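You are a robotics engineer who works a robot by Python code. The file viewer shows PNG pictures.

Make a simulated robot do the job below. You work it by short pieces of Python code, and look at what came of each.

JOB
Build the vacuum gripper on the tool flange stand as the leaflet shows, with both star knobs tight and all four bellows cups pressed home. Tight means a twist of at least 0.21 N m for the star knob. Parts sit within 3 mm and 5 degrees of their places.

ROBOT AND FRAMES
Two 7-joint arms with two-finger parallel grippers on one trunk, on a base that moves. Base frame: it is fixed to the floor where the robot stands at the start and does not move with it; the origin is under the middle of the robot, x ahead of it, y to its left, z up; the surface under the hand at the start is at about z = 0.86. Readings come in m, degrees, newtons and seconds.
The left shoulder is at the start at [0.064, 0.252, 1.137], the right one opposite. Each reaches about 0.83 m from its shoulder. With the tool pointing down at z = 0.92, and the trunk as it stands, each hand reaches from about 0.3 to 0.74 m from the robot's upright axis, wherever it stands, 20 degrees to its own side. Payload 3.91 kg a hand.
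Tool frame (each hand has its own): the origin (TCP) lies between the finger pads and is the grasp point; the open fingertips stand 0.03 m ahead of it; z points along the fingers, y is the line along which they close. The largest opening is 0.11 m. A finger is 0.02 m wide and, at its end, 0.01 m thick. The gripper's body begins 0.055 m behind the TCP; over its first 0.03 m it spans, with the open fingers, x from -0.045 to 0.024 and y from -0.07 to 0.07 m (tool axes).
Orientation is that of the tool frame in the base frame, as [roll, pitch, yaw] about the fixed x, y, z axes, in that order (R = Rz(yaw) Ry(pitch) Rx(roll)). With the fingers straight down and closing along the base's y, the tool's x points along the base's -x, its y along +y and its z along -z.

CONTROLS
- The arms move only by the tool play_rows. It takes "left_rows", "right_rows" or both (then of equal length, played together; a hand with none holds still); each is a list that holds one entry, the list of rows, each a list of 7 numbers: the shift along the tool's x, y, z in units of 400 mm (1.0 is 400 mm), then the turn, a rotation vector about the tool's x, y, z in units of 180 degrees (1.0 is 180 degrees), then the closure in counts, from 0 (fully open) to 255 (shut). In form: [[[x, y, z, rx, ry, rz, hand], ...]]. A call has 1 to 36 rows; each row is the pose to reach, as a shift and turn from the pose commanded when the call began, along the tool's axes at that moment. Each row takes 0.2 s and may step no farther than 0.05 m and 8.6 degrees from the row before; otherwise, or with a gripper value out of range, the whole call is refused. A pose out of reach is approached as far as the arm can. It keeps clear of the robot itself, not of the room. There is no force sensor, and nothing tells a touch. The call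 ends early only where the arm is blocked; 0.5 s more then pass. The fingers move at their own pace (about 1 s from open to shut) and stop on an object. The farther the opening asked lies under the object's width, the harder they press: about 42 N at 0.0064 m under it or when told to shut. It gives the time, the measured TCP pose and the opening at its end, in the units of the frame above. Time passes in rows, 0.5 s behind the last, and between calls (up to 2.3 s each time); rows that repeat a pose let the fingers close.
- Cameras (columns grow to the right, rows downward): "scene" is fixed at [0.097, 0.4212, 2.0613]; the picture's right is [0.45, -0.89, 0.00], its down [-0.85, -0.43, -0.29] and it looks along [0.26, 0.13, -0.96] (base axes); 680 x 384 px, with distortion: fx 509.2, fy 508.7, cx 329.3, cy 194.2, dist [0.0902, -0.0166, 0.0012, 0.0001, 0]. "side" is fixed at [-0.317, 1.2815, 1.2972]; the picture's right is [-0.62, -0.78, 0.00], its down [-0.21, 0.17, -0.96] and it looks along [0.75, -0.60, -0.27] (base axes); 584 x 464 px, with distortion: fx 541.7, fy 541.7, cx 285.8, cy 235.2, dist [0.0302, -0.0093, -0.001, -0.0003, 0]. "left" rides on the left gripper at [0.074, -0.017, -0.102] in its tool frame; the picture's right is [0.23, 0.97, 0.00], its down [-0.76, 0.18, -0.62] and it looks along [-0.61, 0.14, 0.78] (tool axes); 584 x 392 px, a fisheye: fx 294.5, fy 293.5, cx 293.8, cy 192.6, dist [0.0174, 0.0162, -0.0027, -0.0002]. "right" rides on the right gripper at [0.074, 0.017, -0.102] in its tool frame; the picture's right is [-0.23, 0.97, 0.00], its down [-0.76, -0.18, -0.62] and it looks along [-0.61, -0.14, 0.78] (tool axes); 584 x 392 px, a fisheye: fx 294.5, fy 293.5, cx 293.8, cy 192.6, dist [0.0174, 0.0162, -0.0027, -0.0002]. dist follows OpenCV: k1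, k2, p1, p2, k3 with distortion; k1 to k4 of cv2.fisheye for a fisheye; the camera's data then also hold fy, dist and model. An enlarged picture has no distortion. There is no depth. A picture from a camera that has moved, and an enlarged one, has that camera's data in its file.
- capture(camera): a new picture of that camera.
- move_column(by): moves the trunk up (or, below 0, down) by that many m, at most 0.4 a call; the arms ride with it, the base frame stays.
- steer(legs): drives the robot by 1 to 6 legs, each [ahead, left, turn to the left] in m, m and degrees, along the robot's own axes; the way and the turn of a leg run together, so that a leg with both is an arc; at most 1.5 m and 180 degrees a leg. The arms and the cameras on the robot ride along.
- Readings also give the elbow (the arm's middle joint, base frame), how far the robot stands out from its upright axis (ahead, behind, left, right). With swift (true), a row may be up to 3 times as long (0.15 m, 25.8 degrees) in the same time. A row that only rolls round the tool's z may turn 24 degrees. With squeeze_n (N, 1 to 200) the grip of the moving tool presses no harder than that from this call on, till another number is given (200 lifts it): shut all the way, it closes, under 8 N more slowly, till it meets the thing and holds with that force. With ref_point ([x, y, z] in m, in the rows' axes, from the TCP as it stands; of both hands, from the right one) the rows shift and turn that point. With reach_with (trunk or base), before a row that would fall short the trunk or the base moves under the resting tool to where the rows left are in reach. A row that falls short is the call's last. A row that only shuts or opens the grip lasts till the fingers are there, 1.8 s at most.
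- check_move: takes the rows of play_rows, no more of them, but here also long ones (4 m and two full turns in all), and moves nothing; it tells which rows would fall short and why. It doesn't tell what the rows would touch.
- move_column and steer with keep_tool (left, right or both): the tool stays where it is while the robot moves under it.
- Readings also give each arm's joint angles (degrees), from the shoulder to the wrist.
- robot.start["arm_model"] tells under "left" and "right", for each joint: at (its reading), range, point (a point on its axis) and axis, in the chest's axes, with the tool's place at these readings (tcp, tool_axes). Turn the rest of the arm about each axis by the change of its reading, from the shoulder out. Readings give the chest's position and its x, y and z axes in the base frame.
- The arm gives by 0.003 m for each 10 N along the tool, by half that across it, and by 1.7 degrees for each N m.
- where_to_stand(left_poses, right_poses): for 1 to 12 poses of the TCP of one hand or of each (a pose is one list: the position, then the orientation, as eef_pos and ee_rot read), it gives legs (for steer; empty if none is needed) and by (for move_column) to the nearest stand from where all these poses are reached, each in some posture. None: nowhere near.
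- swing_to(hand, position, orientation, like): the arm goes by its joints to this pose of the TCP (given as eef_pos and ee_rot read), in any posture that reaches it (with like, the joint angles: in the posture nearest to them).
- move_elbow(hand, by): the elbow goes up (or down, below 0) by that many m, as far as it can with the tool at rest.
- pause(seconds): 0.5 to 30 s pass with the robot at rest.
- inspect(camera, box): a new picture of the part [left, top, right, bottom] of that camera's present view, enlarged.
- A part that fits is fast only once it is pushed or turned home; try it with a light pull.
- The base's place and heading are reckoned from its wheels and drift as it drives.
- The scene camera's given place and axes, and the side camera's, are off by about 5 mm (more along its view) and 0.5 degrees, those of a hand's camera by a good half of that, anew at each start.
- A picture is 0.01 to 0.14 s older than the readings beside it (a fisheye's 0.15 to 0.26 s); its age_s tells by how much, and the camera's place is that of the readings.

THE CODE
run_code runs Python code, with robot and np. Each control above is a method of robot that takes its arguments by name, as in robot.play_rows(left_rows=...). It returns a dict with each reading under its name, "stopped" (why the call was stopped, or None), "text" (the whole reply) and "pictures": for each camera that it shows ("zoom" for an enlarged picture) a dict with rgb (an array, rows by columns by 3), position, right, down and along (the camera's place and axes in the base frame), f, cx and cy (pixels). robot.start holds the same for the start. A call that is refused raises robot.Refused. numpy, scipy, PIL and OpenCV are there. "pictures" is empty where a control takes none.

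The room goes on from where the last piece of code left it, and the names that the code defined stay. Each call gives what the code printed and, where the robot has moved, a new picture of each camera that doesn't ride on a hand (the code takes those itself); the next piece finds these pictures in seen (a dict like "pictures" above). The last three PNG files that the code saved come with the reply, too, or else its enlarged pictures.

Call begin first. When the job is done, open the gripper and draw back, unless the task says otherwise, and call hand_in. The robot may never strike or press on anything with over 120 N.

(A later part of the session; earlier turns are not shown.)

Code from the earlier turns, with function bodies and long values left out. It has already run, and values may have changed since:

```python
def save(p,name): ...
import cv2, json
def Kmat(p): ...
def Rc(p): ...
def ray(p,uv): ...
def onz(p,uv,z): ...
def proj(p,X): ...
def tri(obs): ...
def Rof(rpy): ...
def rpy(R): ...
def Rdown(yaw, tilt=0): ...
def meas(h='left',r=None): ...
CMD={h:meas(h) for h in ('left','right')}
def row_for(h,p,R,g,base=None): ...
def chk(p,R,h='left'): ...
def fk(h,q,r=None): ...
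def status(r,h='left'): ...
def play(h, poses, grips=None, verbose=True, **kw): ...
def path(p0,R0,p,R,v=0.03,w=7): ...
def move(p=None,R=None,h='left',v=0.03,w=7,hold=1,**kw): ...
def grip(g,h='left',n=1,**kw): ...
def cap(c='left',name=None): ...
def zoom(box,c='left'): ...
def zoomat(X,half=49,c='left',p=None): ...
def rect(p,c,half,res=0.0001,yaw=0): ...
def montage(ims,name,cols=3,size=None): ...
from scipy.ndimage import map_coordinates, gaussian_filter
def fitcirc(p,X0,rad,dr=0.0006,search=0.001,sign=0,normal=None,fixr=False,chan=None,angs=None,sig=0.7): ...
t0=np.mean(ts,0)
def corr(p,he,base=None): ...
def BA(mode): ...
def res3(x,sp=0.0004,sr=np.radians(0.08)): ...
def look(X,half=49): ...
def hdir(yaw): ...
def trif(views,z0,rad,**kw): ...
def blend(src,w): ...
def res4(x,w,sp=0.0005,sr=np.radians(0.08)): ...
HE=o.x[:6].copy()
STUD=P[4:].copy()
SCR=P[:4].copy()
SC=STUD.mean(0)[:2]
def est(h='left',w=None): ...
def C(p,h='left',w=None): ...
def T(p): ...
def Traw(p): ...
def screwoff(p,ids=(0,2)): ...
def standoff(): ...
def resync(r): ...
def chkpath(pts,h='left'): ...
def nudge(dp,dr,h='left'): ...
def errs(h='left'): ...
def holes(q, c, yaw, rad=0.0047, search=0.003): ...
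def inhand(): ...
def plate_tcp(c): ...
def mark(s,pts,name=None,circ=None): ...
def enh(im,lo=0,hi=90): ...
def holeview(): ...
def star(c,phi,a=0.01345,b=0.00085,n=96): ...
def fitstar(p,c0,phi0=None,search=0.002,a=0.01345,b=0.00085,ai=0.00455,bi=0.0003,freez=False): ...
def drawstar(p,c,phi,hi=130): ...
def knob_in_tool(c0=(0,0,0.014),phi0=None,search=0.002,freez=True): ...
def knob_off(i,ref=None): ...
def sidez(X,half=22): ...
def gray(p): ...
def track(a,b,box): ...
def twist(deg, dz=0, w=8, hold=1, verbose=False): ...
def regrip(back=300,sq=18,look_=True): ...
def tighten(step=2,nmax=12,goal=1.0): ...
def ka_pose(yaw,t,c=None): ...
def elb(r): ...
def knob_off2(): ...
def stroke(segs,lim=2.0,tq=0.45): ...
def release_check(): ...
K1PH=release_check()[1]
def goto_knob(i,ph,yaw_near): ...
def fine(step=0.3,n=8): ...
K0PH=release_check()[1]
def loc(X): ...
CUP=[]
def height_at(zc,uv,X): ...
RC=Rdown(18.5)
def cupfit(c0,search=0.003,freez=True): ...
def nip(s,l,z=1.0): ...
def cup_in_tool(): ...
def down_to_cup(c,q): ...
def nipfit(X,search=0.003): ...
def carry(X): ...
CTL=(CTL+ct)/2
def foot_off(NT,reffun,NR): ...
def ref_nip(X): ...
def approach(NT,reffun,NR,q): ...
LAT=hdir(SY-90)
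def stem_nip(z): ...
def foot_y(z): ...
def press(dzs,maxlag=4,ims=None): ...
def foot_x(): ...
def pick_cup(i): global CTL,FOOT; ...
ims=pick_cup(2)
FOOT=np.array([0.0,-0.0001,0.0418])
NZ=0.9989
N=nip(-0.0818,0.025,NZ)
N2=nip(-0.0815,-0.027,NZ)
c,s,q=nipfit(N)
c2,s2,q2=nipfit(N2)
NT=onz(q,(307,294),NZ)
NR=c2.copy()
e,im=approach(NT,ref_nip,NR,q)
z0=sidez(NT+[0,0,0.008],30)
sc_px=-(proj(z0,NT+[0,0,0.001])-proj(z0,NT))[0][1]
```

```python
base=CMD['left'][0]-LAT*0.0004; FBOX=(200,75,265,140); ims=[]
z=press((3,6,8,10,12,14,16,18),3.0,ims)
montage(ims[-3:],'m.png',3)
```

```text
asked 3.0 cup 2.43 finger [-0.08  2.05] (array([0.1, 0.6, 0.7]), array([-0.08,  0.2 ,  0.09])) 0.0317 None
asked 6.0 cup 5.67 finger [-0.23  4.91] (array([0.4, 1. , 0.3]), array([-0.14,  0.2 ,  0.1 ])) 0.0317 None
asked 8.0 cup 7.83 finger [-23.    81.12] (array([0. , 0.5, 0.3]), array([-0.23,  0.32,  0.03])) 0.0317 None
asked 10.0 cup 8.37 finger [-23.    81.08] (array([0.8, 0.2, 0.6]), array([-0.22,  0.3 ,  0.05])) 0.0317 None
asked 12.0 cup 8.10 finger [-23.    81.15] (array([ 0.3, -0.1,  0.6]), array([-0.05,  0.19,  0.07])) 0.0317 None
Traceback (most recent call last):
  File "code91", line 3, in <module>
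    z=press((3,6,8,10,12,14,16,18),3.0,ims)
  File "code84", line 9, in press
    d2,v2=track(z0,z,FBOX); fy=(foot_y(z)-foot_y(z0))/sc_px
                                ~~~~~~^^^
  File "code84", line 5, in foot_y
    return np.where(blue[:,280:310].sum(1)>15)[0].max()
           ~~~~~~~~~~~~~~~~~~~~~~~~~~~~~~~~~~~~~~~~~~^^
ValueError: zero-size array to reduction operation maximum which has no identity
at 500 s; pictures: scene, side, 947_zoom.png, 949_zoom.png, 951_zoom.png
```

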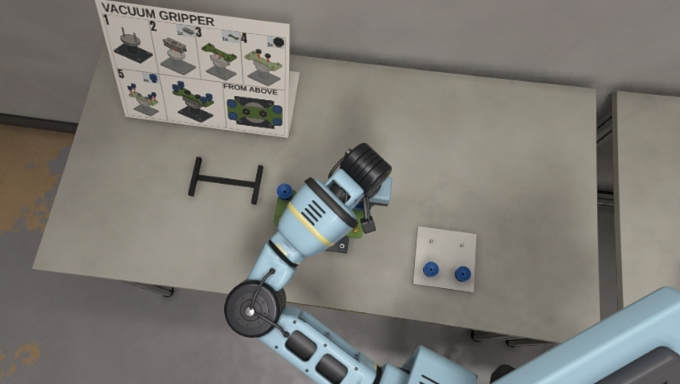

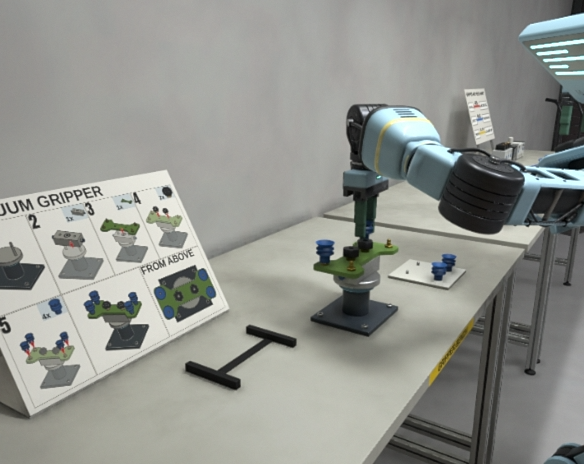

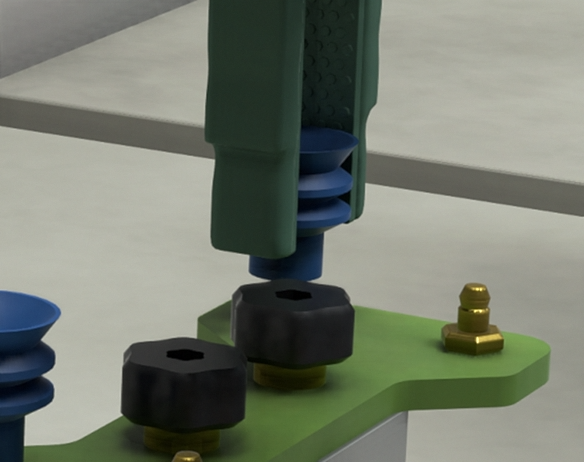

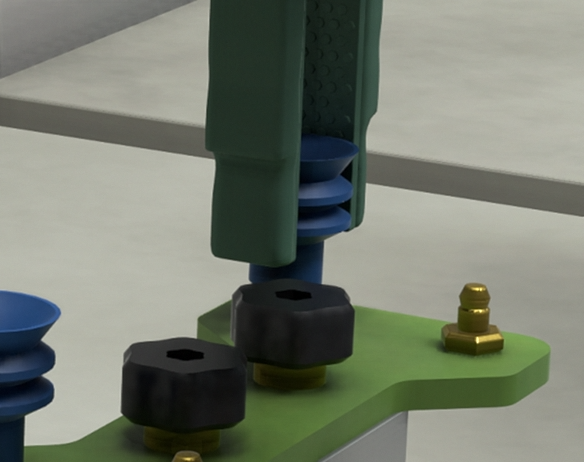

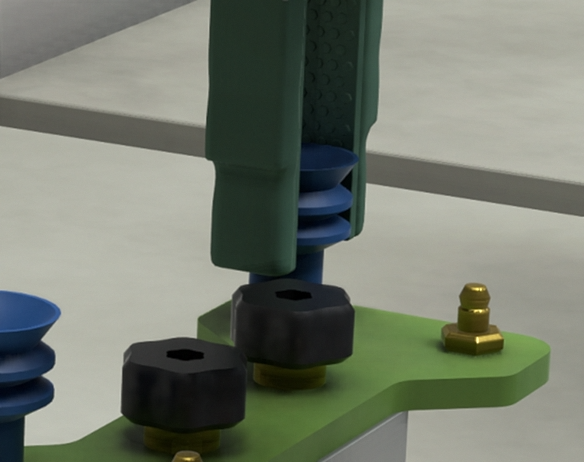

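```python
def trackv(a,b,box,mx=8,up=10,dn=90):
    x0,y0,x1,y1=box; t=a['rgb'][y0:y1,x0:x1].astype(np.float32); B=b['rgb'][y0-up:y1+dn,x0-mx:x1+mx].astype(np.float32)
    m=cv2.matchTemplate(B,t,cv2.TM_CCOEFF_NORMED); _,v,_,(x,y)=cv2.minMaxLoc(m); dy=0
    if 0<y<m.shape[0]-1: dy=0.5*(m[y-1,x]-m[y+1,x])/(m[y-1,x]-2*m[y,x]+m[y+1,x])
    return np.array([x-mx,y+dy-up]),v
def press(dzs,maxlag=4,ims=None):
    for dz in dzs:
        r=move(base-[0,0,dz*1e-3],hold=2,v=0.001,verbose=False); z=sidez(NT+[0,0,0.008],30)
        d,v=trackv(z0,z,CBOX); e=errs(); pz=est(w={'fk':.5,'read':.5})[0][2]
        print('asked %.1f'%dz,'cup',np.round(d/sc_px,2),'(%.2f)'%v,'tcp z %.4f'%pz,e,r['left_finger_gap'],r['stopped'])
        if ims is not None: ims.append(z['rgb'])
        if dz-d[1]/sc_px>maxlag or r['stopped']: break
    return z
CBOX=(306,90,348,190)
grip(255,n=1,squeeze_n=40,verbose=False)
z=press((14,16,18,21,23.5),9.5)
z=press((19,15.5,13.3),20)
```

```text
asked 14.0 cup [-0.27 13.57] (0.99) tcp z 1.0300 (array([ 0.9, -0.3,  0.4]), array([-0.06,  0.17,  0.09])) 0.031 None
asked 16.0 cup [ 0.   15.18] (0.98) tcp z 1.0284 (array([ 0.4, -0.2,  0.8]), array([-0.56, -0.01,  0.13])) 0.031 None
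asked 18.0 cup [ 0.   15.18] (0.98) tcp z 1.0284 (array([ 0.3, -0.2,  2.8]), array([-0.57,  0.04,  0.15])) 0.031 None
asked 21.0 cup [ 0.   15.19] (0.98) tcp z 1.0285 (array([ 0.8, -0.7,  5.9]), array([-0.49,  0.02,  0.15])) 0.031 None
asked 23.5 cup [ 0.   15.23] (0.97) tcp z 1.0284 (array([ 0.7, -0.6,  8.3]), array([-0.46, -0.15,  0.03])) 0.031 None
asked 19.0 cup [ 0.   15.21] (0.97) tcp z 1.0281 (array([0.3, 0. , 3.5]), array([-0.44, -0.14,  0.03])) 0.0311 None
asked 15.5 cup [ 0.   15.17] (0.98) tcp z 1.0285 (array([ 1.1, -0.3,  0.4]), array([-0.47, -0.07,  0.05])) 0.0311 None
asked 13.3 cup [ 0.   15.19] (0.97) tcp z 1.0285 (array([ 1. , -0.3, -1.8]), array([-0.65, -0.14,  0.1 ])) 0.0311 None
at 509 s; pictures: scene, side, 965_zoom.png, 967_zoom.png, 969_zoom.png
```

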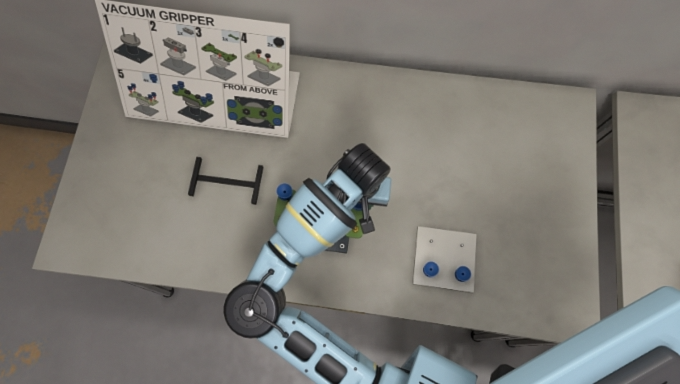

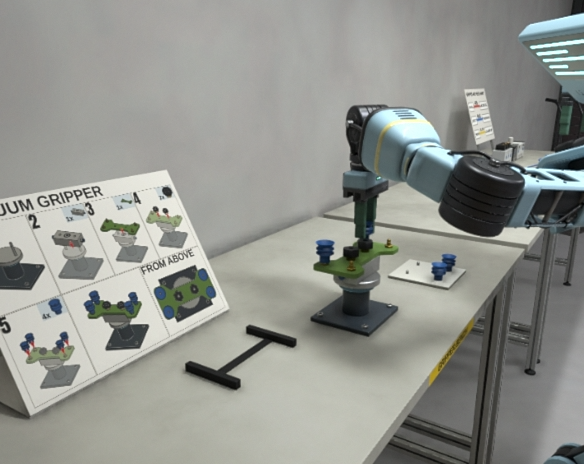

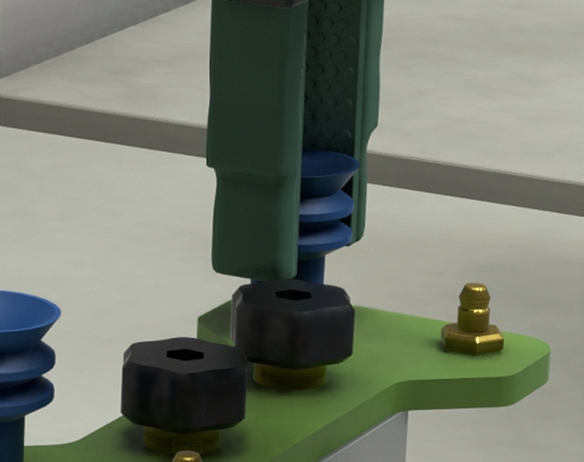

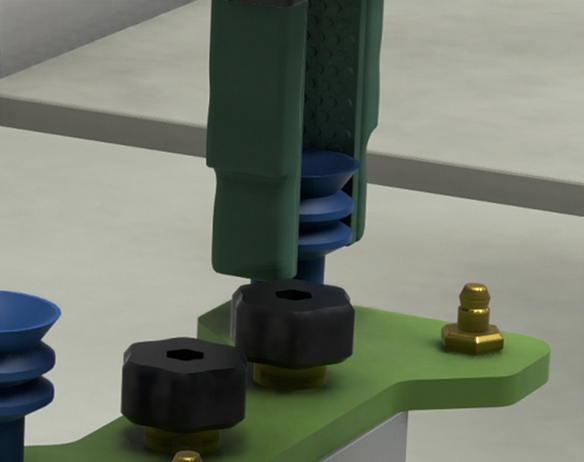

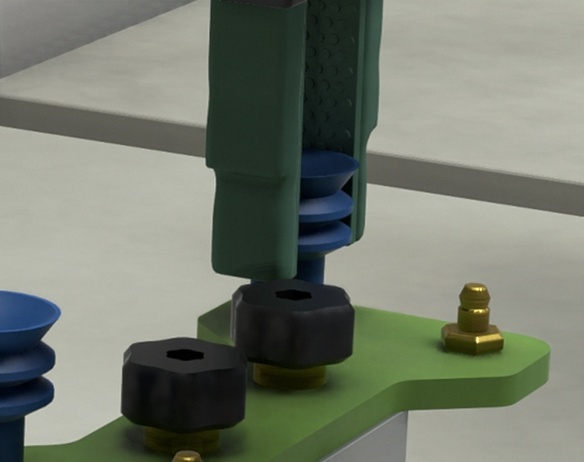

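```python
z=press((19.5,15.8),20)
r=grip(135,n=2,verbose=False)
r=move(CMD['left'][0]+[0,0,0.05],v=0.01,hold=3)
c,c2,r_,s,q=cupfit([NT[0],NT[1],1.0228]); print(loc(c),loc(c2))
ims=pick_cup(1); montage(list(ims),'m.png',2)
```

```text
asked 19.5 cup [-0.27 15.29] (0.97) tcp z 1.0279 (array([ 0.8, -0.7,  3.8]), array([-0.65, -0.13,  0.08])) 0.0311 None
asked 15.8 cup [ 0.   15.19] (0.97) tcp z 1.0283 (array([ 1.1, -0.5,  0.5]), array([-0.64, -0.13,  0.11])) 0.0311 None
t=515.1 pos [0.3995 0.5095 1.0779] err(mm) [ 0.2 -0.1  0.1] rot err [-0.16  0.16  0.1 ] gap 0.0515 q [11.5, 99.8, 39.5, 101.7, 104.3, -108.4, 37.5] stopped: None
[ -81.71   24.79 1022.8 ] [ -81.57   25.49 1021.37]
t=520.0 pos [0.3599 0.3028 0.9478] err(mm) [ 0.4 -0.6 -2.2] rot err [-0.16  0.16  0.1 ] gap 0.0585 q [-6.2, 115.3, 37.0, 135.8, 103.5, -74.4, 77.7] stopped: None
(array([ 0.8, -0.1, -1.7]), array([-0.17,  0.16,  0.09])) [0.1816, 0.5448, 1.2152]
[0.362  0.304  0.9026] [0.3619 0.3039 0.9029] 2.5506795511101448
t=522.6 pos [0.3623 0.3044 0.9098] err(mm) [ 0.8  0.3 -0.3] rot err [-0.16  0.16  0.1 ] gap 0.0585 q [-12.2, 116.0, 35.0, 136.0, 96.9, -69.4, 79.7] stopped: None
cup rim in tool mm [-0.06  0.12  6.61] world [0.362  0.3042 0.9033] score 3.16
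cup rim in tool mm [-0.03  0.11  6.57] world [0.362  0.3042 0.9033] score 3.29
t=524.4 pos [0.3626 0.3051 0.9106] err(mm) [1.1 1.  0.5] rot err [-0.16  0.16  0.1 ] gap 0.0315 q [-12.1, 115.8, 34.9, 136.0, 96.9, -69.5, 79.6] stopped: None
t=527.1 pos [0.3606 0.304  0.9604] err(mm) [-0.9 -0.1  0.3] rot err [-0.16  0.16  0.1 ] gap 0.0315 q [-4.7, 115.2, 37.8, 135.3, 105.5, -75.8, 77.0] stopped: None
cup rim in tool mm [-0.29 -0.    6.62] world [0.3615 0.3041 0.9536] score 3.85
foot edge - rim centre: before 9.06, after 9.22 mm
FOOT [-0.1301 -0.0038 42.6166]
at 527 s; pictures: scene, side, m.png
```

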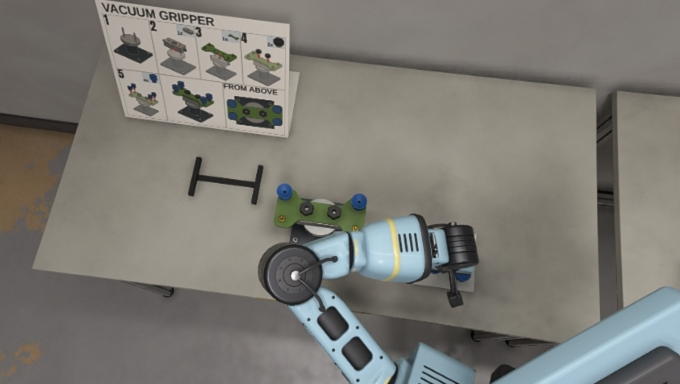

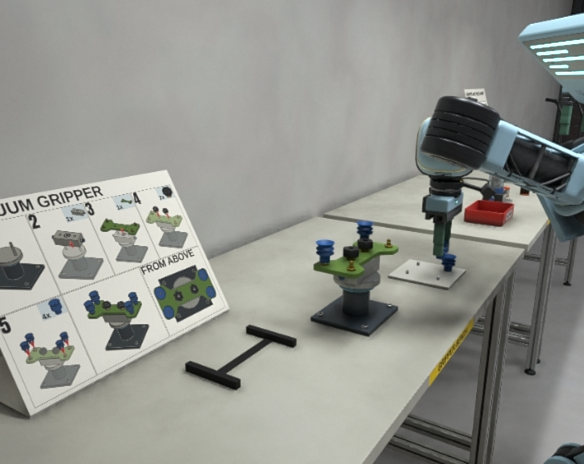

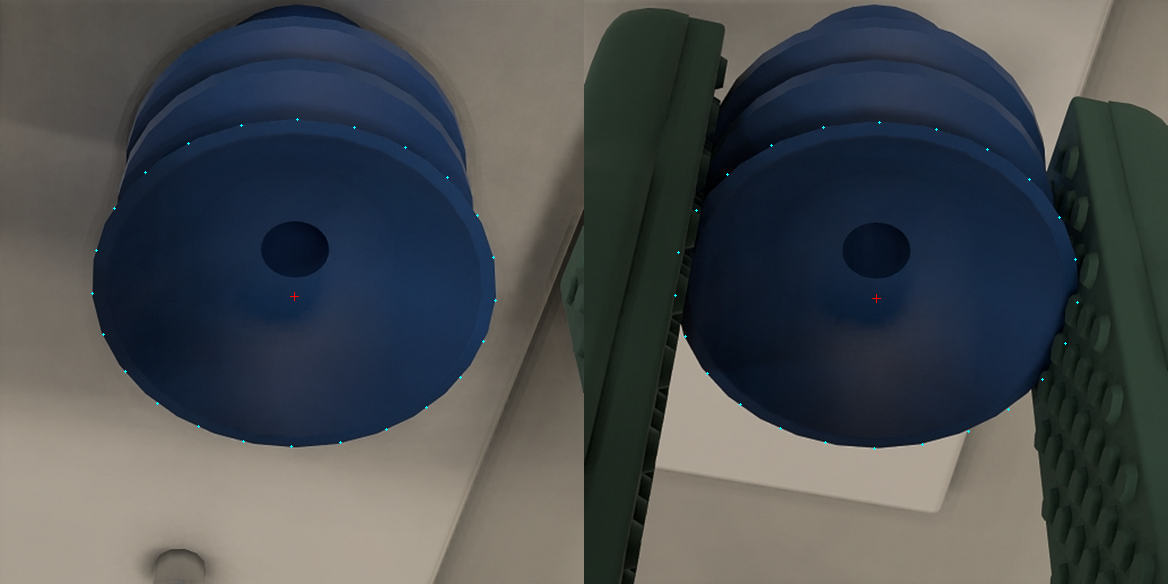

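```python
FOOT=np.array([-0.0005,0,0.0431])
N=nip(-0.0815,-0.027,NZ)
carry(N)
c,s,q=nipfit(N); print(loc(c),s)
def ref_scr(X):
    q=look(X,30); c,r_,s=fitcirc(q,np.array(X,float),0.0031,0.0003,0.003,sign=1); return c,q
NR,q2=ref_scr(SCR[0]); print((NR-SCR[0])*1e3)
montage([mark(q,[c],circ=[(c,0.002)]),mark(q2,[NR],circ=[(NR,0.0031)])],'m.png',2)
```

```text
t=532.0 pos [0.3497 0.4942 1.0699] err(mm) [-0.6  1.5 -0.1] rot err [-0.09 -0.03  0.  ] gap 0.0315 q [63.0, 95.0, -6.6, 113.1, 105.4, -112.3, 43.0] stopped: None
(array([-0.7,  1.3, -0.2]), array([-0.16, -0.03,  0.01])) [0.0814, 0.5832, 1.1378]
[-80.33 -28.21 998.9 ] 2.3007401883226257
[0.1435 0.0091 0.    ]
at 532 s; pictures: scene, side, m.png
```

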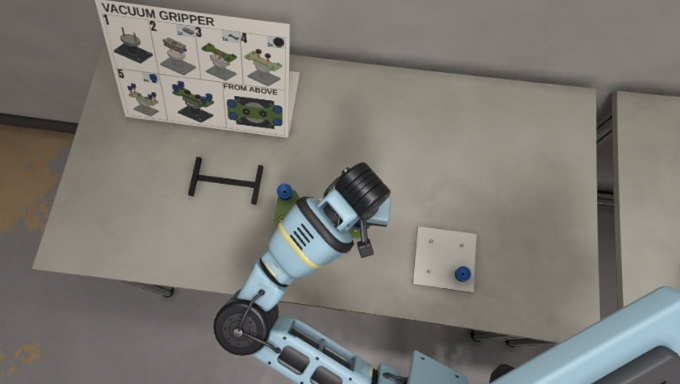

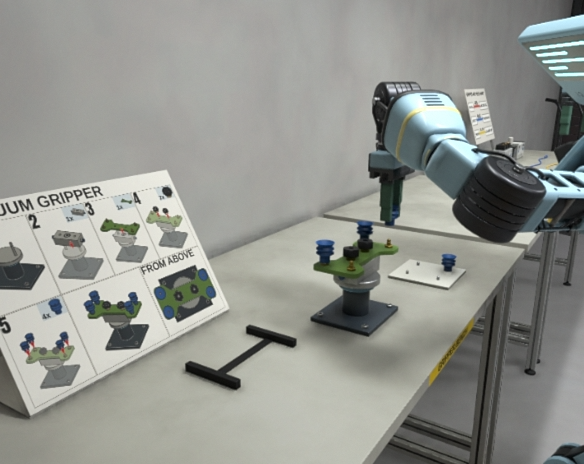

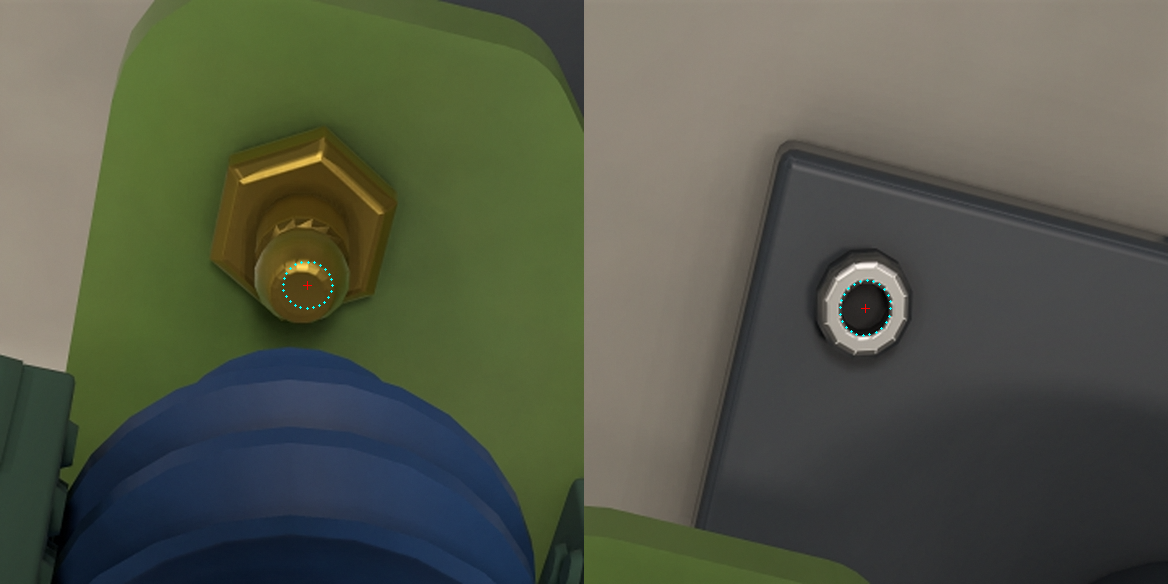

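```python
NT=onz(q,(303,293),NZ); print(loc(NT))
e,im=approach(NT,ref_scr,NR,q)
z0=sidez(NT+[0,0,0.008],30); sc_px=-(proj(z0,NT+[0,0,0.001])-proj(z0,NT))[0][1]; print(sc_px)
save(z0,'m.png')
```

```text
[-80.51 -27.45 998.9 ]
t=533.9 pos [0.3506 0.493  1.0435] err(mm) [ 1.1  0.4 -1.1] rot err [-0.09 -0.03  0.  ] gap 0.0315 q [61.8, 103.0, -15.5, 115.5, 107.6, -100.1, 40.3] stopped: None
ref off [0.14 0.23 0.  ] foot - tip mm [ 0.99 -0.8   2.32]
ref off [-0.12  0.26  0.  ] foot - tip mm [-0.52  0.07  2.42]
ref off [0.07 0.2  0.  ] foot - tip mm [-0.55  0.11  2.42]
3.7937759678291627
at 536 s; pictures: scene, side, m.png
```

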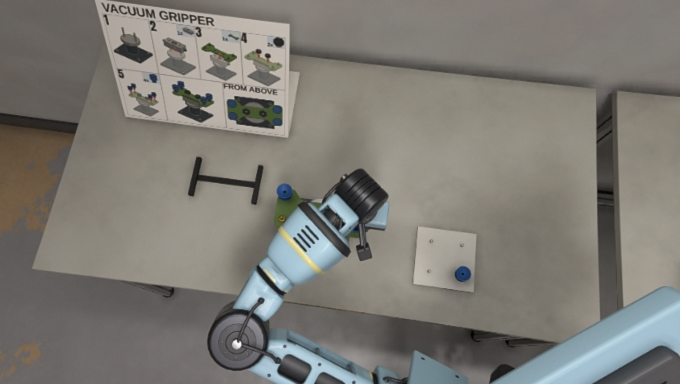

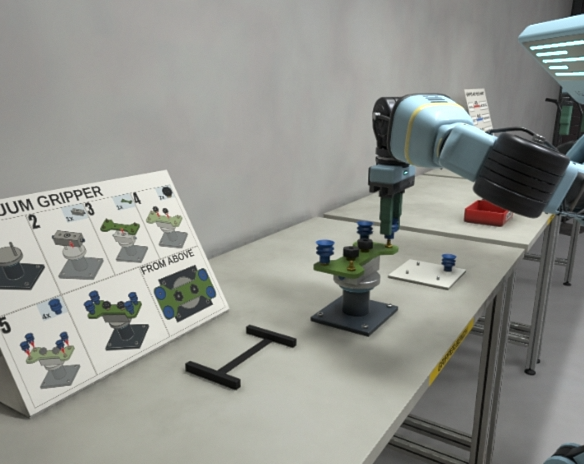

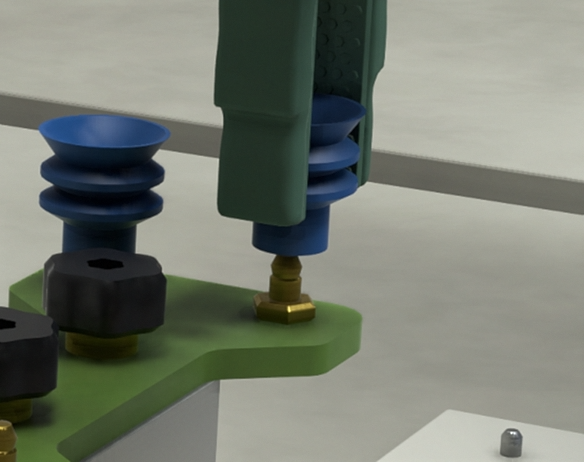

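```python
base=CMD['left'][0]+LAT*0.0004; CBOX=(312,90,352,195); ims=[]
z=press((3,6,8,10,12,14,16),3.0,ims)
d,v=trackv(z0,z,CBOX); trav=d[1]/sc_px; print('travel',trav)
if trav>12.5:
    grip(255,n=1,squeeze_n=40,verbose=False)
    z=press((trav+4,trav+8.5),10,ims); z=press((trav+4,trav,trav-2),20,ims)
montage([ims[2],ims[-4],ims[-1]],'m.png',3)
```

```text
asked 3.0 cup [-1.05  1.65] (0.99) tcp z 1.0422 (array([ 0.6, -0.2,  0.6]), array([-0.11, -0.04, -0.  ])) 0.0315 None
asked 6.0 cup [-1.32  4.71] (1.00) tcp z 1.0396 (array([ 0.1, -0.2,  1. ]), array([-0.11, -0.  ,  0.02])) 0.0315 None
asked 8.0 cup [-1.32  6.93] (0.99) tcp z 1.0371 (array([ 0.3, -0. ,  0.5]), array([-0.21, -0.06, -0.07])) 0.0315 None
asked 10.0 cup [-1.32  9.79] (0.99) tcp z 1.0334 (array([ 0.1,  0.3, -1.2]), array([-0.12,  0.05, -0.02])) 0.0315 None
asked 12.0 cup [-1.58 11.74] (0.99) tcp z 1.0325 (array([ 0.4,  0.7, -0.1]), array([-0.13, -0.05, -0.02])) 0.0315 None
asked 14.0 cup [-1.58 12.72] (0.99) tcp z 1.0311 (array([0.1, 0.2, 0.4]), array([-0.13, -0.03, -0.02])) 0.0315 None
asked 16.0 cup [-1.32 13.88] (0.99) tcp z 1.0296 (array([-0.1, -0.3,  1. ]), array([ 0.22,  0.21, -0.02])) 0.0315 None
travel 13.882227587493324
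asked 17.9 cup [-1.32 13.91] (0.99) tcp z 1.0301 (array([-1. , -0.6,  3.4]), array([0.21, 0.09, 0.02])) 0.0312 None
asked 22.4 cup [-1.32 13.98] (0.99) tcp z 1.0303 (array([-1.1, -0.6,  8.1]), array([ 0.27, -0.08,  0.04])) 0.0312 None
asked 17.9 cup [-1.32 13.94] (0.99) tcp z 1.0299 (array([-1.2, -0.7,  3.1]), array([ 0.21,  0.05, -0.01])) 0.0312 None
asked 13.9 cup [-1.32 13.87] (0.99) tcp z 1.0300 (array([-1. , -0.6, -0.7]), array([ 0.19,  0.09, -0.01])) 0.0312 None
asked 11.9 cup [-1.32 13.87] (0.99) tcp z 1.0291 (array([-0.6, -0.1, -3.6]), array([ 0.11,  0.06, -0.03])) 0.0312 None
at 550 s; pictures: scene, side, m.png
```

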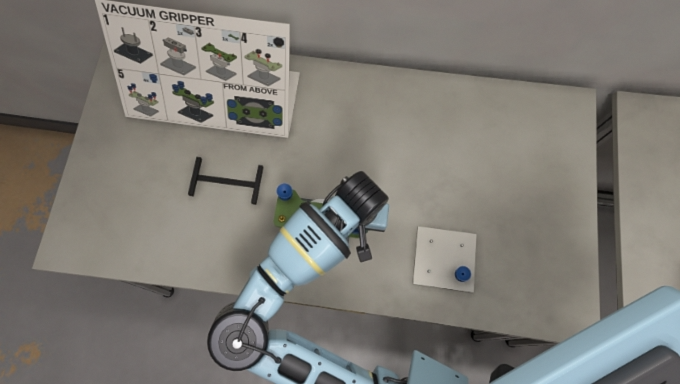

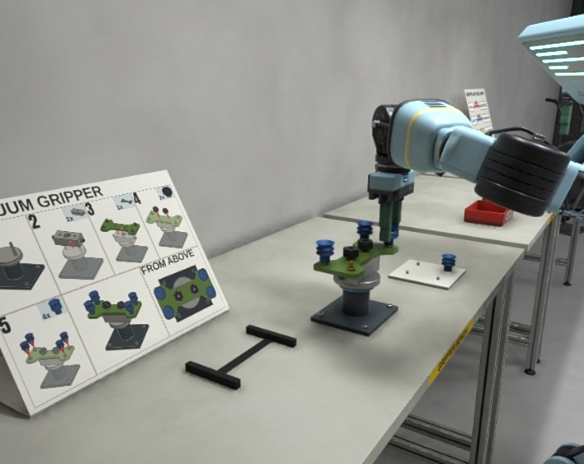

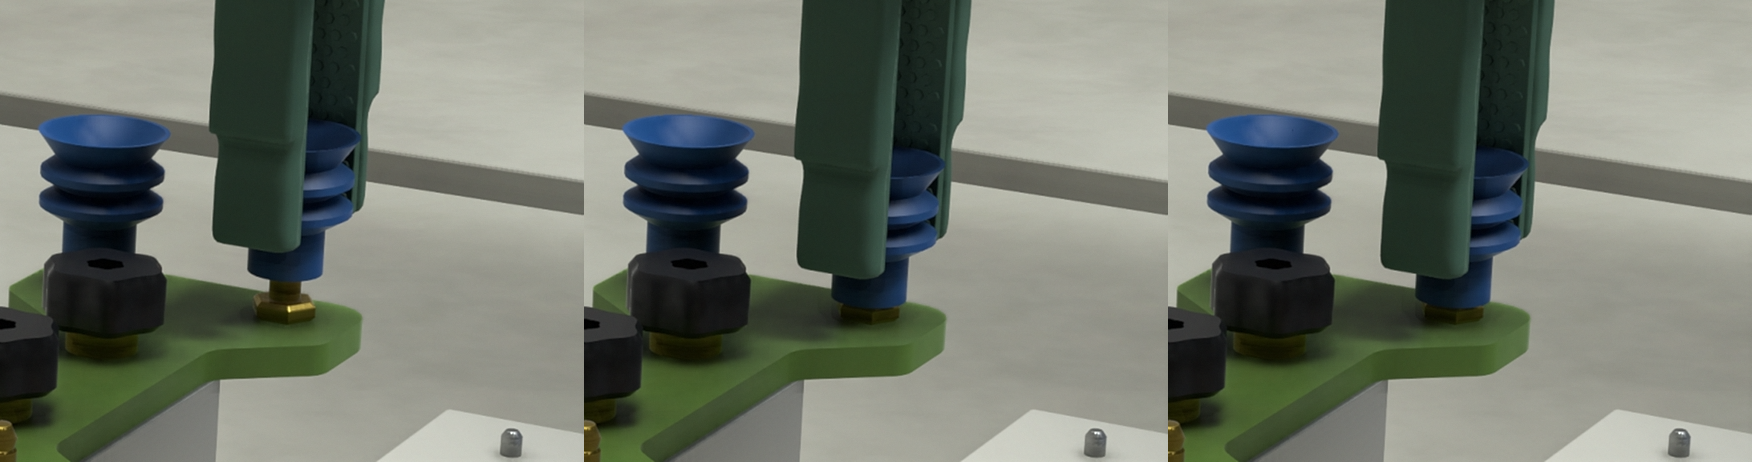

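```python
z=press((trav+5,trav+1),20)
r=grip(135,n=2,verbose=False)
r=move(CMD['left'][0]+[0,0,0.05],v=0.01,hold=3)
c,c2,r_,s,q=cupfit([NT[0],NT[1],1.0228]); print(loc(c),loc(c2))
ims=pick_cup(0); montage(list(ims),'m.png',2)
```

```text
asked 18.9 cup [-1.58 14.15] (0.99) tcp z 1.0289 (array([-0.4, -0.2,  3.1]), array([-0.04, -0.27,  0.03])) 0.0312 None
asked 14.9 cup [-2.11 13.95] (0.99) tcp z 1.0293 (array([-0.1,  0.2, -0.4]), array([-0.31,  0.11,  0.04])) 0.0312 None
t=555.3 pos [0.3497 0.4928 1.0798] err(mm) [ 0.2 -0.5  0. ] rot err [-0.35  0.09  0.1 ] gap 0.0519 q [53.2, 109.2, -6.6, 112.1, 113.6, -99.2, 37.5] stopped: None
[ -81.4   -26.81 1022.8 ] [ -81.52  -27.45 1024.12]
t=560.4 pos [0.3808 0.2337 0.9502] err(mm) [-1.6 -1.3  0.2] rot err [-0.38  0.19 -0.2 ] gap 0.058 q [-8.5, 135.3, 37.4, 132.5, 110.8, -60.3, 84.0] stopped: None
(array([-1.6, -1.3, -0.4]), array([-0.32,  0.15, -0.17])) [0.2432, 0.4751, 1.2799]
[0.3856 0.2349 0.9025] [0.3855 0.2348 0.9027] 2.9520593544629827
t=563.2 pos [0.3871 0.2342 0.9092] err(mm) [ 0.6 -1.5 -0.1] rot err [-0.38  0.19 -0.2 ] gap 0.058 q [-16.2, 135.0, 38.0, 131.9, 103.0, -58.1, 87.7] stopped: None
cup rim in tool mm [1.65 0.38 6.11] world [0.3849 0.2349 0.903 ] score 2.95
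cup rim in tool mm [-0.1   0.05  6.27] world [0.385  0.2355 0.9031] score 3.16
cup rim in tool mm [-0.11  0.05  6.28] world [0.385  0.2355 0.9031] score 3.10
t=566.1 pos [0.3852 0.2357 0.9092] err(mm) [ 0.1  0.2 -0.4] rot err [-0.38  0.19 -0.2 ] gap 0.0311 q [-16.0, 134.9, 38.0, 132.3, 102.9, -58.1, 87.9] stopped: None
t=568.7 pos [0.385  0.2355 0.9609] err(mm) [-0.1 -0.   1.3] rot err [-0.35  0.1  -0.2 ] gap 0.0311 q [-9.5, 133.4, 41.1, 131.2, 111.6, -64.2, 83.5] stopped: None
cup rim in tool mm [-0.08 -0.02  6.23] world [0.3853 0.2353 0.9538] score 4.32
foot edge - rim centre: before 8.27, after 9.28 mm
FOOT [ 0.926  -0.0244 42.2306]
at 569 s; pictures: scene, side, m.png
```

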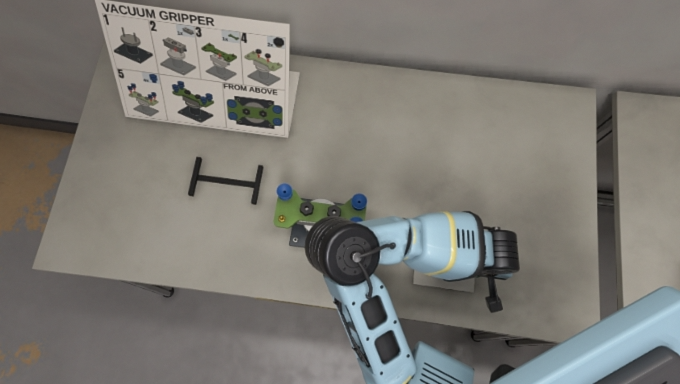

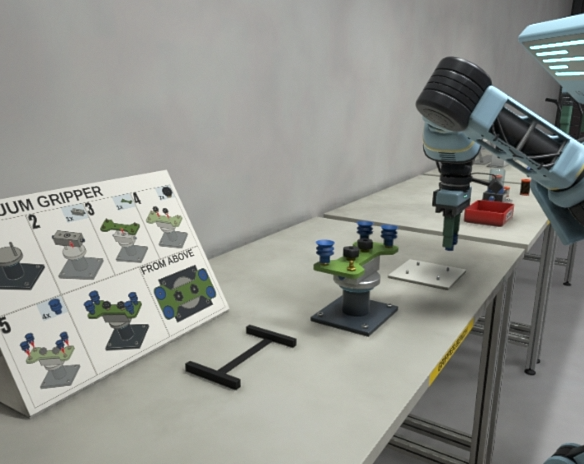

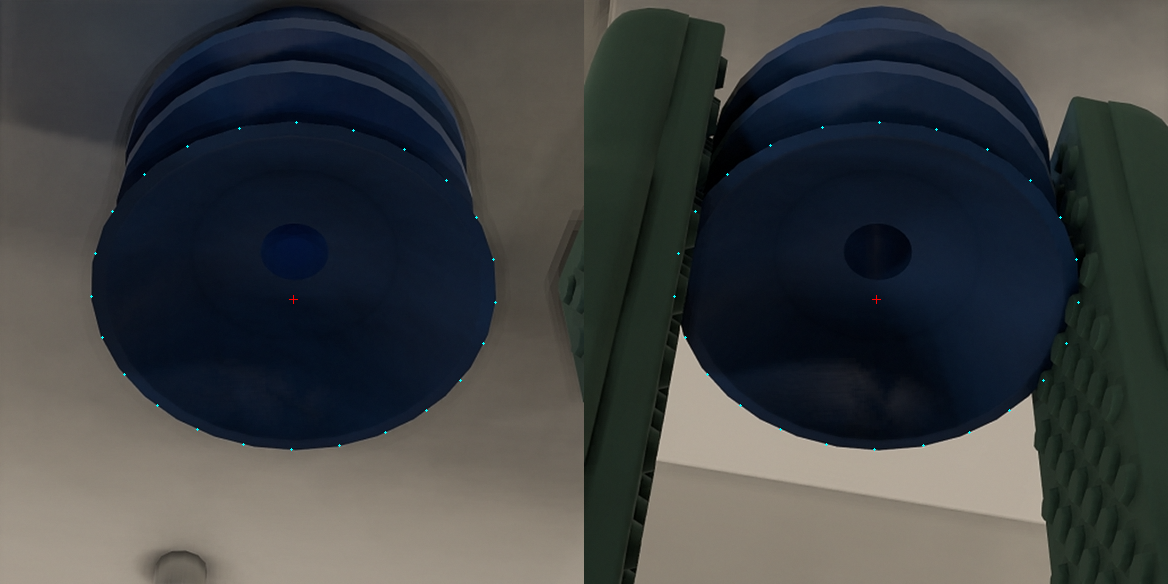

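```python
FOOT=np.array([-0.00025,0,0.0426])
N=nip(0.082,-0.0266,NZ)
carry(N)
c,s,q=nipfit(N); print(loc(c),s)
NR,q2=ref_scr(SCR[1]); print((NR-SCR[1])*1e3)
montage([mark(q,[c],circ=[(c,0.002)]),mark(q2,[NR],circ=[(NR,0.0031)])],'m.png',2)
```

```text
t=575.8 pos [0.2994 0.6492 1.0679] err(mm) [ 0.7  1.4 -2.1] rot err [-0.06  0.19 -0.1 ] gap 0.0311 q [69.5, 115.9, -34.9, 93.1, 110.1, -96.4, 6.8] stopped: None
(array([-0.2,  0.7, -1.4]), array([-0.02,  0.16, -0.07])) [0.0071, 0.5611, 1.2152]
[ 81.8  -27.65 998.9 ] 1.7943917738185537
[-0.2596  0.0198  0.    ]
at 576 s; pictures: scene, side, m.png
```

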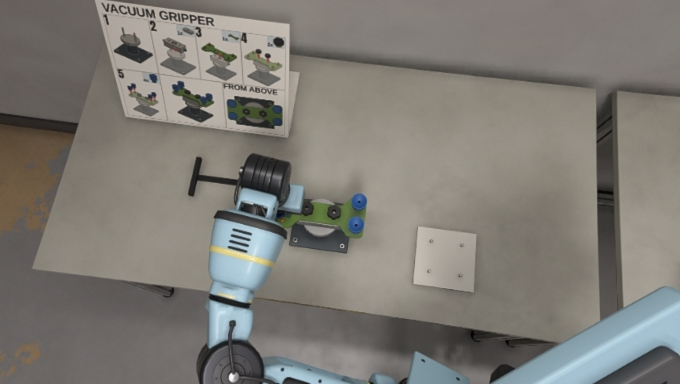

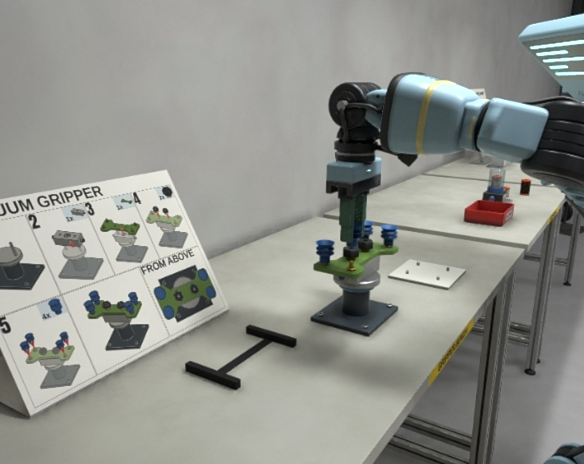

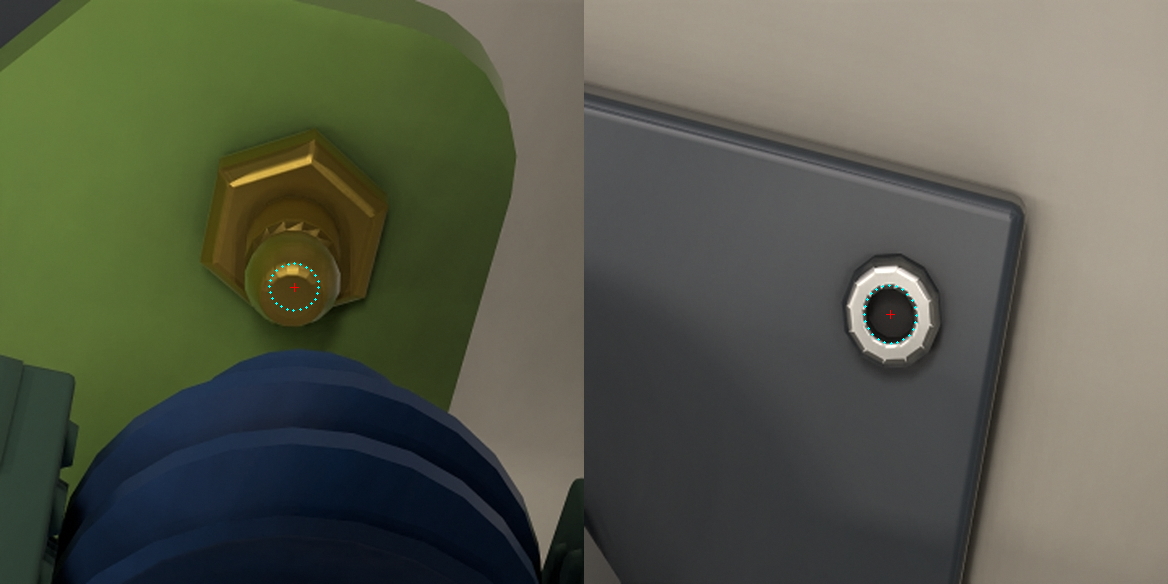

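```python
NT=onz(q,(293,296),NZ); print(loc(NT))
e,im=approach(NT,ref_scr,NR,q)
z0=sidez(NT+[0,0,0.008],30); sc_px=-(proj(z0,NT+[0,0,0.001])-proj(z0,NT))[0][1]; print(sc_px)
save(z0,'m.png')
```

```text
[ 81.91 -26.85 998.9 ]
t=577.6 pos [0.2995 0.6477 1.0443] err(mm) [ 1.   0.5 -0.5] rot err [-0.06  0.19 -0.1 ] gap 0.0311 q [70.9, 115.7, -39.6, 95.2, 109.4, -92.6, 7.1] stopped: None
ref off [-0.2  -0.72  0.  ] foot - tip mm [0.68 0.43 2.95]
ref off [-0.08 -0.62  0.  ] foot - tip mm [-0.2  -0.03  2.85]
4.275152343979357
at 579 s; pictures: scene, side, m.png
```

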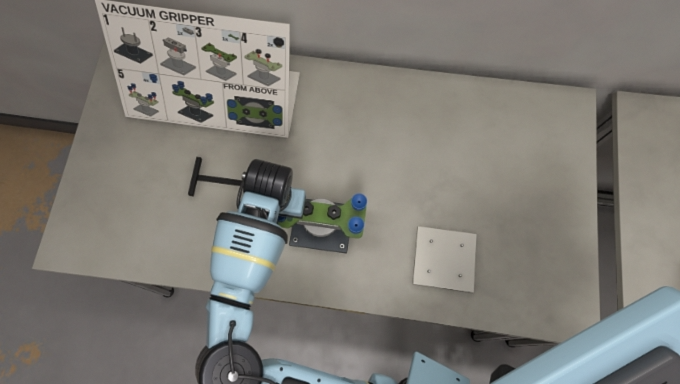

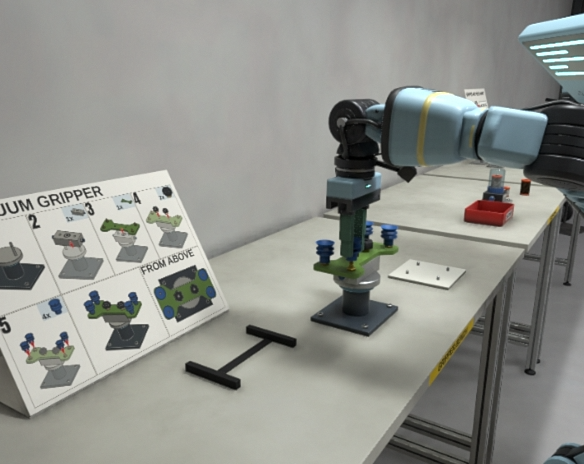

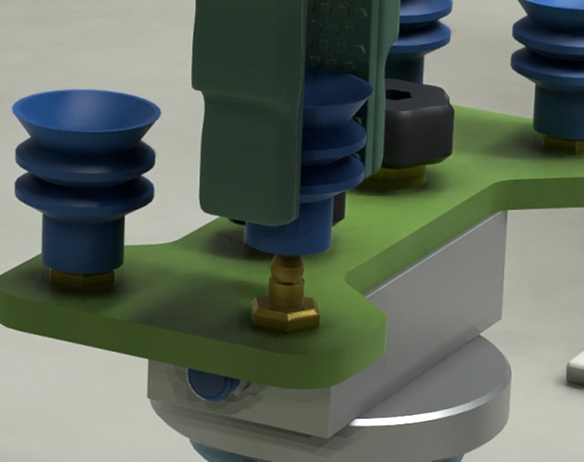

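```python
base=CMD['left'][0].copy(); CBOX=(308,70,360,195); ims=[]
z=press((3,6,8,10,12,14,16),3.0,ims)
d,v=trackv(z0,z,CBOX); trav=d[1]/sc_px; print('travel',trav)
if trav>12.5:
    grip(255,n=1,squeeze_n=40,verbose=False)
    z=press((trav+4,trav+8.5),10,ims); trav=trackv(z0,z,CBOX)[0][1]/sc_px; z=press((trav+4,trav,trav-2),20,ims)
montage([ims[2],ims[-4],ims[-1]],'m.png',3)
```

```text
asked 3.0 cup [0.   2.69] (0.88) tcp z 1.0417 (array([ 0. ,  0.4, -0.1]), array([-0.07,  0.17, -0.13])) 0.0311 None
asked 6.0 cup [-0.23  5.93] (0.85) tcp z 1.0389 (array([ 0.2, -0.2,  0.1]), array([-0.05,  0.09, -0.12])) 0.0311 None
asked 8.0 cup [-0.23  7.38] (0.84) tcp z 1.0365 (array([ 0.7, -0. , -0.4]), array([-0.03,  0.16, -0.07])) 0.0311 None
asked 10.0 cup [-0.23  9.09] (0.86) tcp z 1.0356 (array([-0.3,  0.4,  0.7]), array([-0.04,  0.11, -0.08])) 0.0311 None
asked 12.0 cup [-0.23 10.79] (0.86) tcp z 1.0326 (array([-0. , -0.1, -0.2]), array([-0.01,  0.14, -0.13])) 0.0311 None
asked 14.0 cup [-0.47 12.47] (0.88) tcp z 1.0313 (array([ 0.2, -0. ,  0.5]), array([-0.04,  0.13, -0.06])) 0.0311 None
asked 16.0 cup [-0.7  14.43] (0.87) tcp z 1.0292 (array([ 0.1, -0. ,  0.3]), array([-0.3 ,  0.11, -0.13])) 0.0311 None
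travel 14.42596425180204
asked 18.4 cup [-0.7 14.5] (0.88) tcp z 1.0290 (array([0.7, 0.2, 2.6]), array([-0.42, -0.07, -0.07])) 0.0307 None
asked 22.9 cup [-0.47 14.48] (0.88) tcp z 1.0293 (array([0.3, 0.4, 7.4]), array([-0.25, -0.25, -0.05])) 0.0307 None
asked 18.5 cup [-0.7 14.5] (0.88) tcp z 1.0294 (array([ 0.8, -0.3,  3. ]), array([-0.31, -0.11, -0.11])) 0.0307 None
asked 14.5 cup [-0.7  14.46] (0.87) tcp z 1.0294 (array([ 0.9, -0.1, -1. ]), array([-0.31, -0.05, -0.13])) 0.0307 None
asked 12.5 cup [-0.7  14.41] (0.87) tcp z 1.0289 (array([ 1.1, -0.1, -3.5]), array([-0.46,  0.07, -0.08])) 0.0307 None
at 592 s; pictures: scene, side, m.png
```

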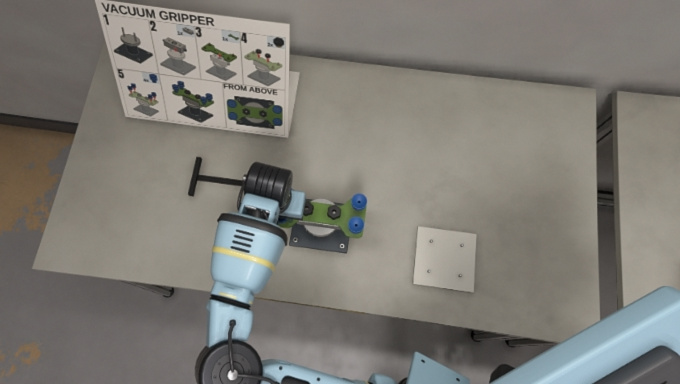

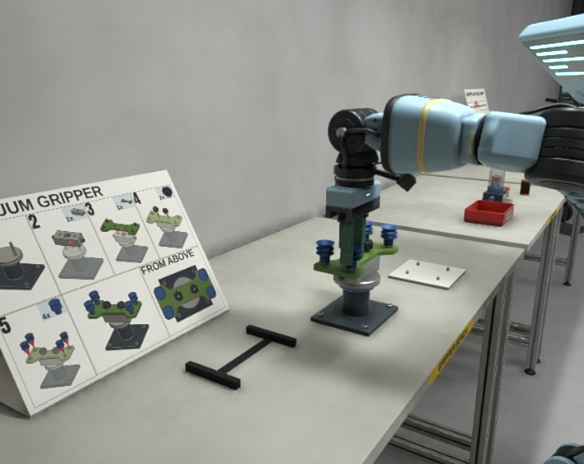

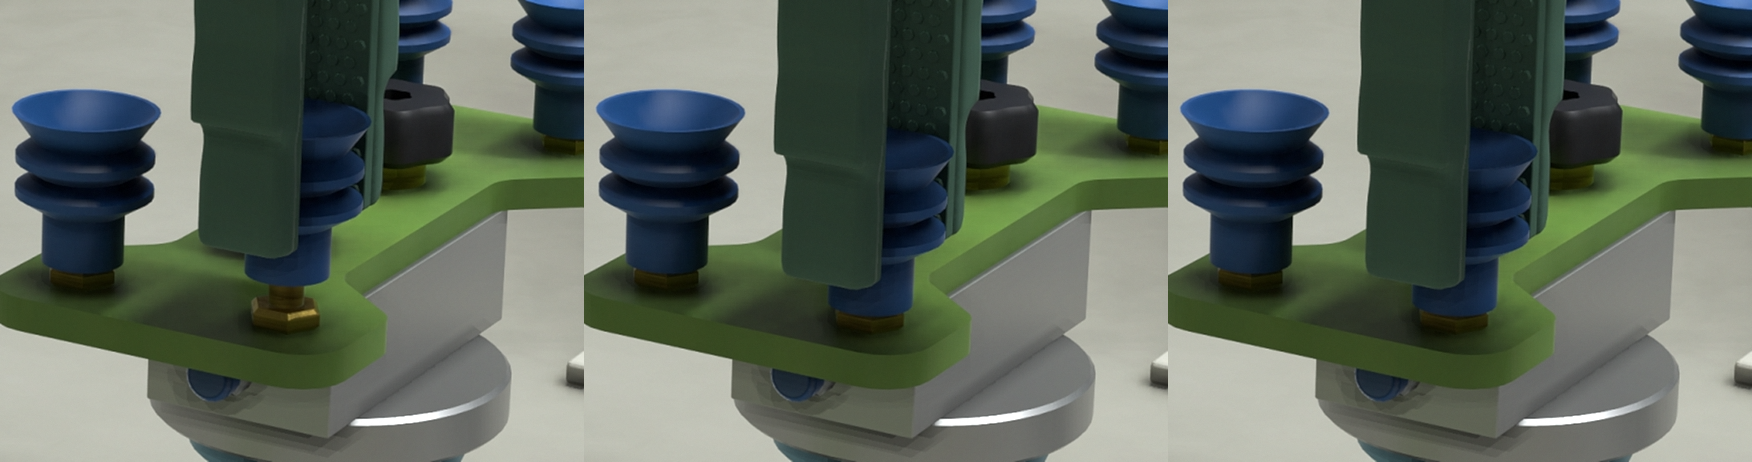

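```python
z=press((trav+5,trav+1),20)
r=grip(135,n=2,verbose=False)
r=move(CMD['left'][0]+[0,0,0.06],v=0.01,hold=0)
grip(0,n=1,verbose=False)
r=move(np.array([*SC,1.14])+LAT*0.02,RC,hold=4)
for s_,l_ in [(.082,.025),(.082,-.027),(-.0815,.025),(-.0815,-.027)]:
    c,c2,r_,s,q=cupfit(nip(s_,l_,1.0228)); print('cup',loc(c),'r %.2f'%(r_*1e3))
for i,ph in ((0,K0PH),(1,K1PH)):
    k=np.array([*STUD[i][:2],1.0042]); q=look(k,35); f=fitstar(q,k,search=0.002); print('knob',i,loc(f[0]),'phase now %.1f, when let go %.1f'%(f[1],ph))
top=look(np.array([nip(s_,l_,1.0) for s_ in(-.1,.1) for l_ in (-.05,.05)]),8)
z=sidez([*SC,0.965],55)
montage([rect(top,[*SC,0.99],0.125,0.0004,18.5),z['rgb']],'m.png',2)
```

```text
asked 19.5 cup [-0.47 14.46] (0.88) tcp z 1.0289 (array([0.7, 0.3, 3.6]), array([-0.22, -0.21, -0.07])) 0.0307 None
asked 15.5 cup [-0.7  14.48] (0.87) tcp z 1.0292 (array([ 0.9,  0.7, -0.2]), array([-0.22, -0.09, -0.09])) 0.0307 None
t=597.8 pos [0.2976 0.6473 1.0892] err(mm) [-0.3  0.5 -0.2] rot err [-0.19 -0.06 -0.1 ] gap 0.0517 q [68.1, 116.2, -31.0, 91.3, 111.1, -99.3, 6.4] stopped: None
t=600.5 pos [0.3709 0.5868 1.1399] err(mm) [ 1.9  1.9 -0.1] rot err [-0.19 -0.06 -0.1 ] gap 0.1098 q [40.1, 118.6, -1.5, 87.2, 118.4, -100.2, 15.3] stopped: None
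cup [  82.18   25.77 1022.8 ] r 17.15
cup [  82.08  -26.78 1022.8 ] r 16.92
cup [ -80.78   25.01 1022.8 ] r 17.09
cup [ -80.47  -26.9  1022.8 ] r 16.98
knob 0 [  30.43   -0.19 1004.2 ] phase now 13.9, when let go 13.8
knob 1 [ -29.77   -0.11 1004.2 ] phase now 19.4, when let go 19.0
at 600 s; pictures: scene, side, m.png
```

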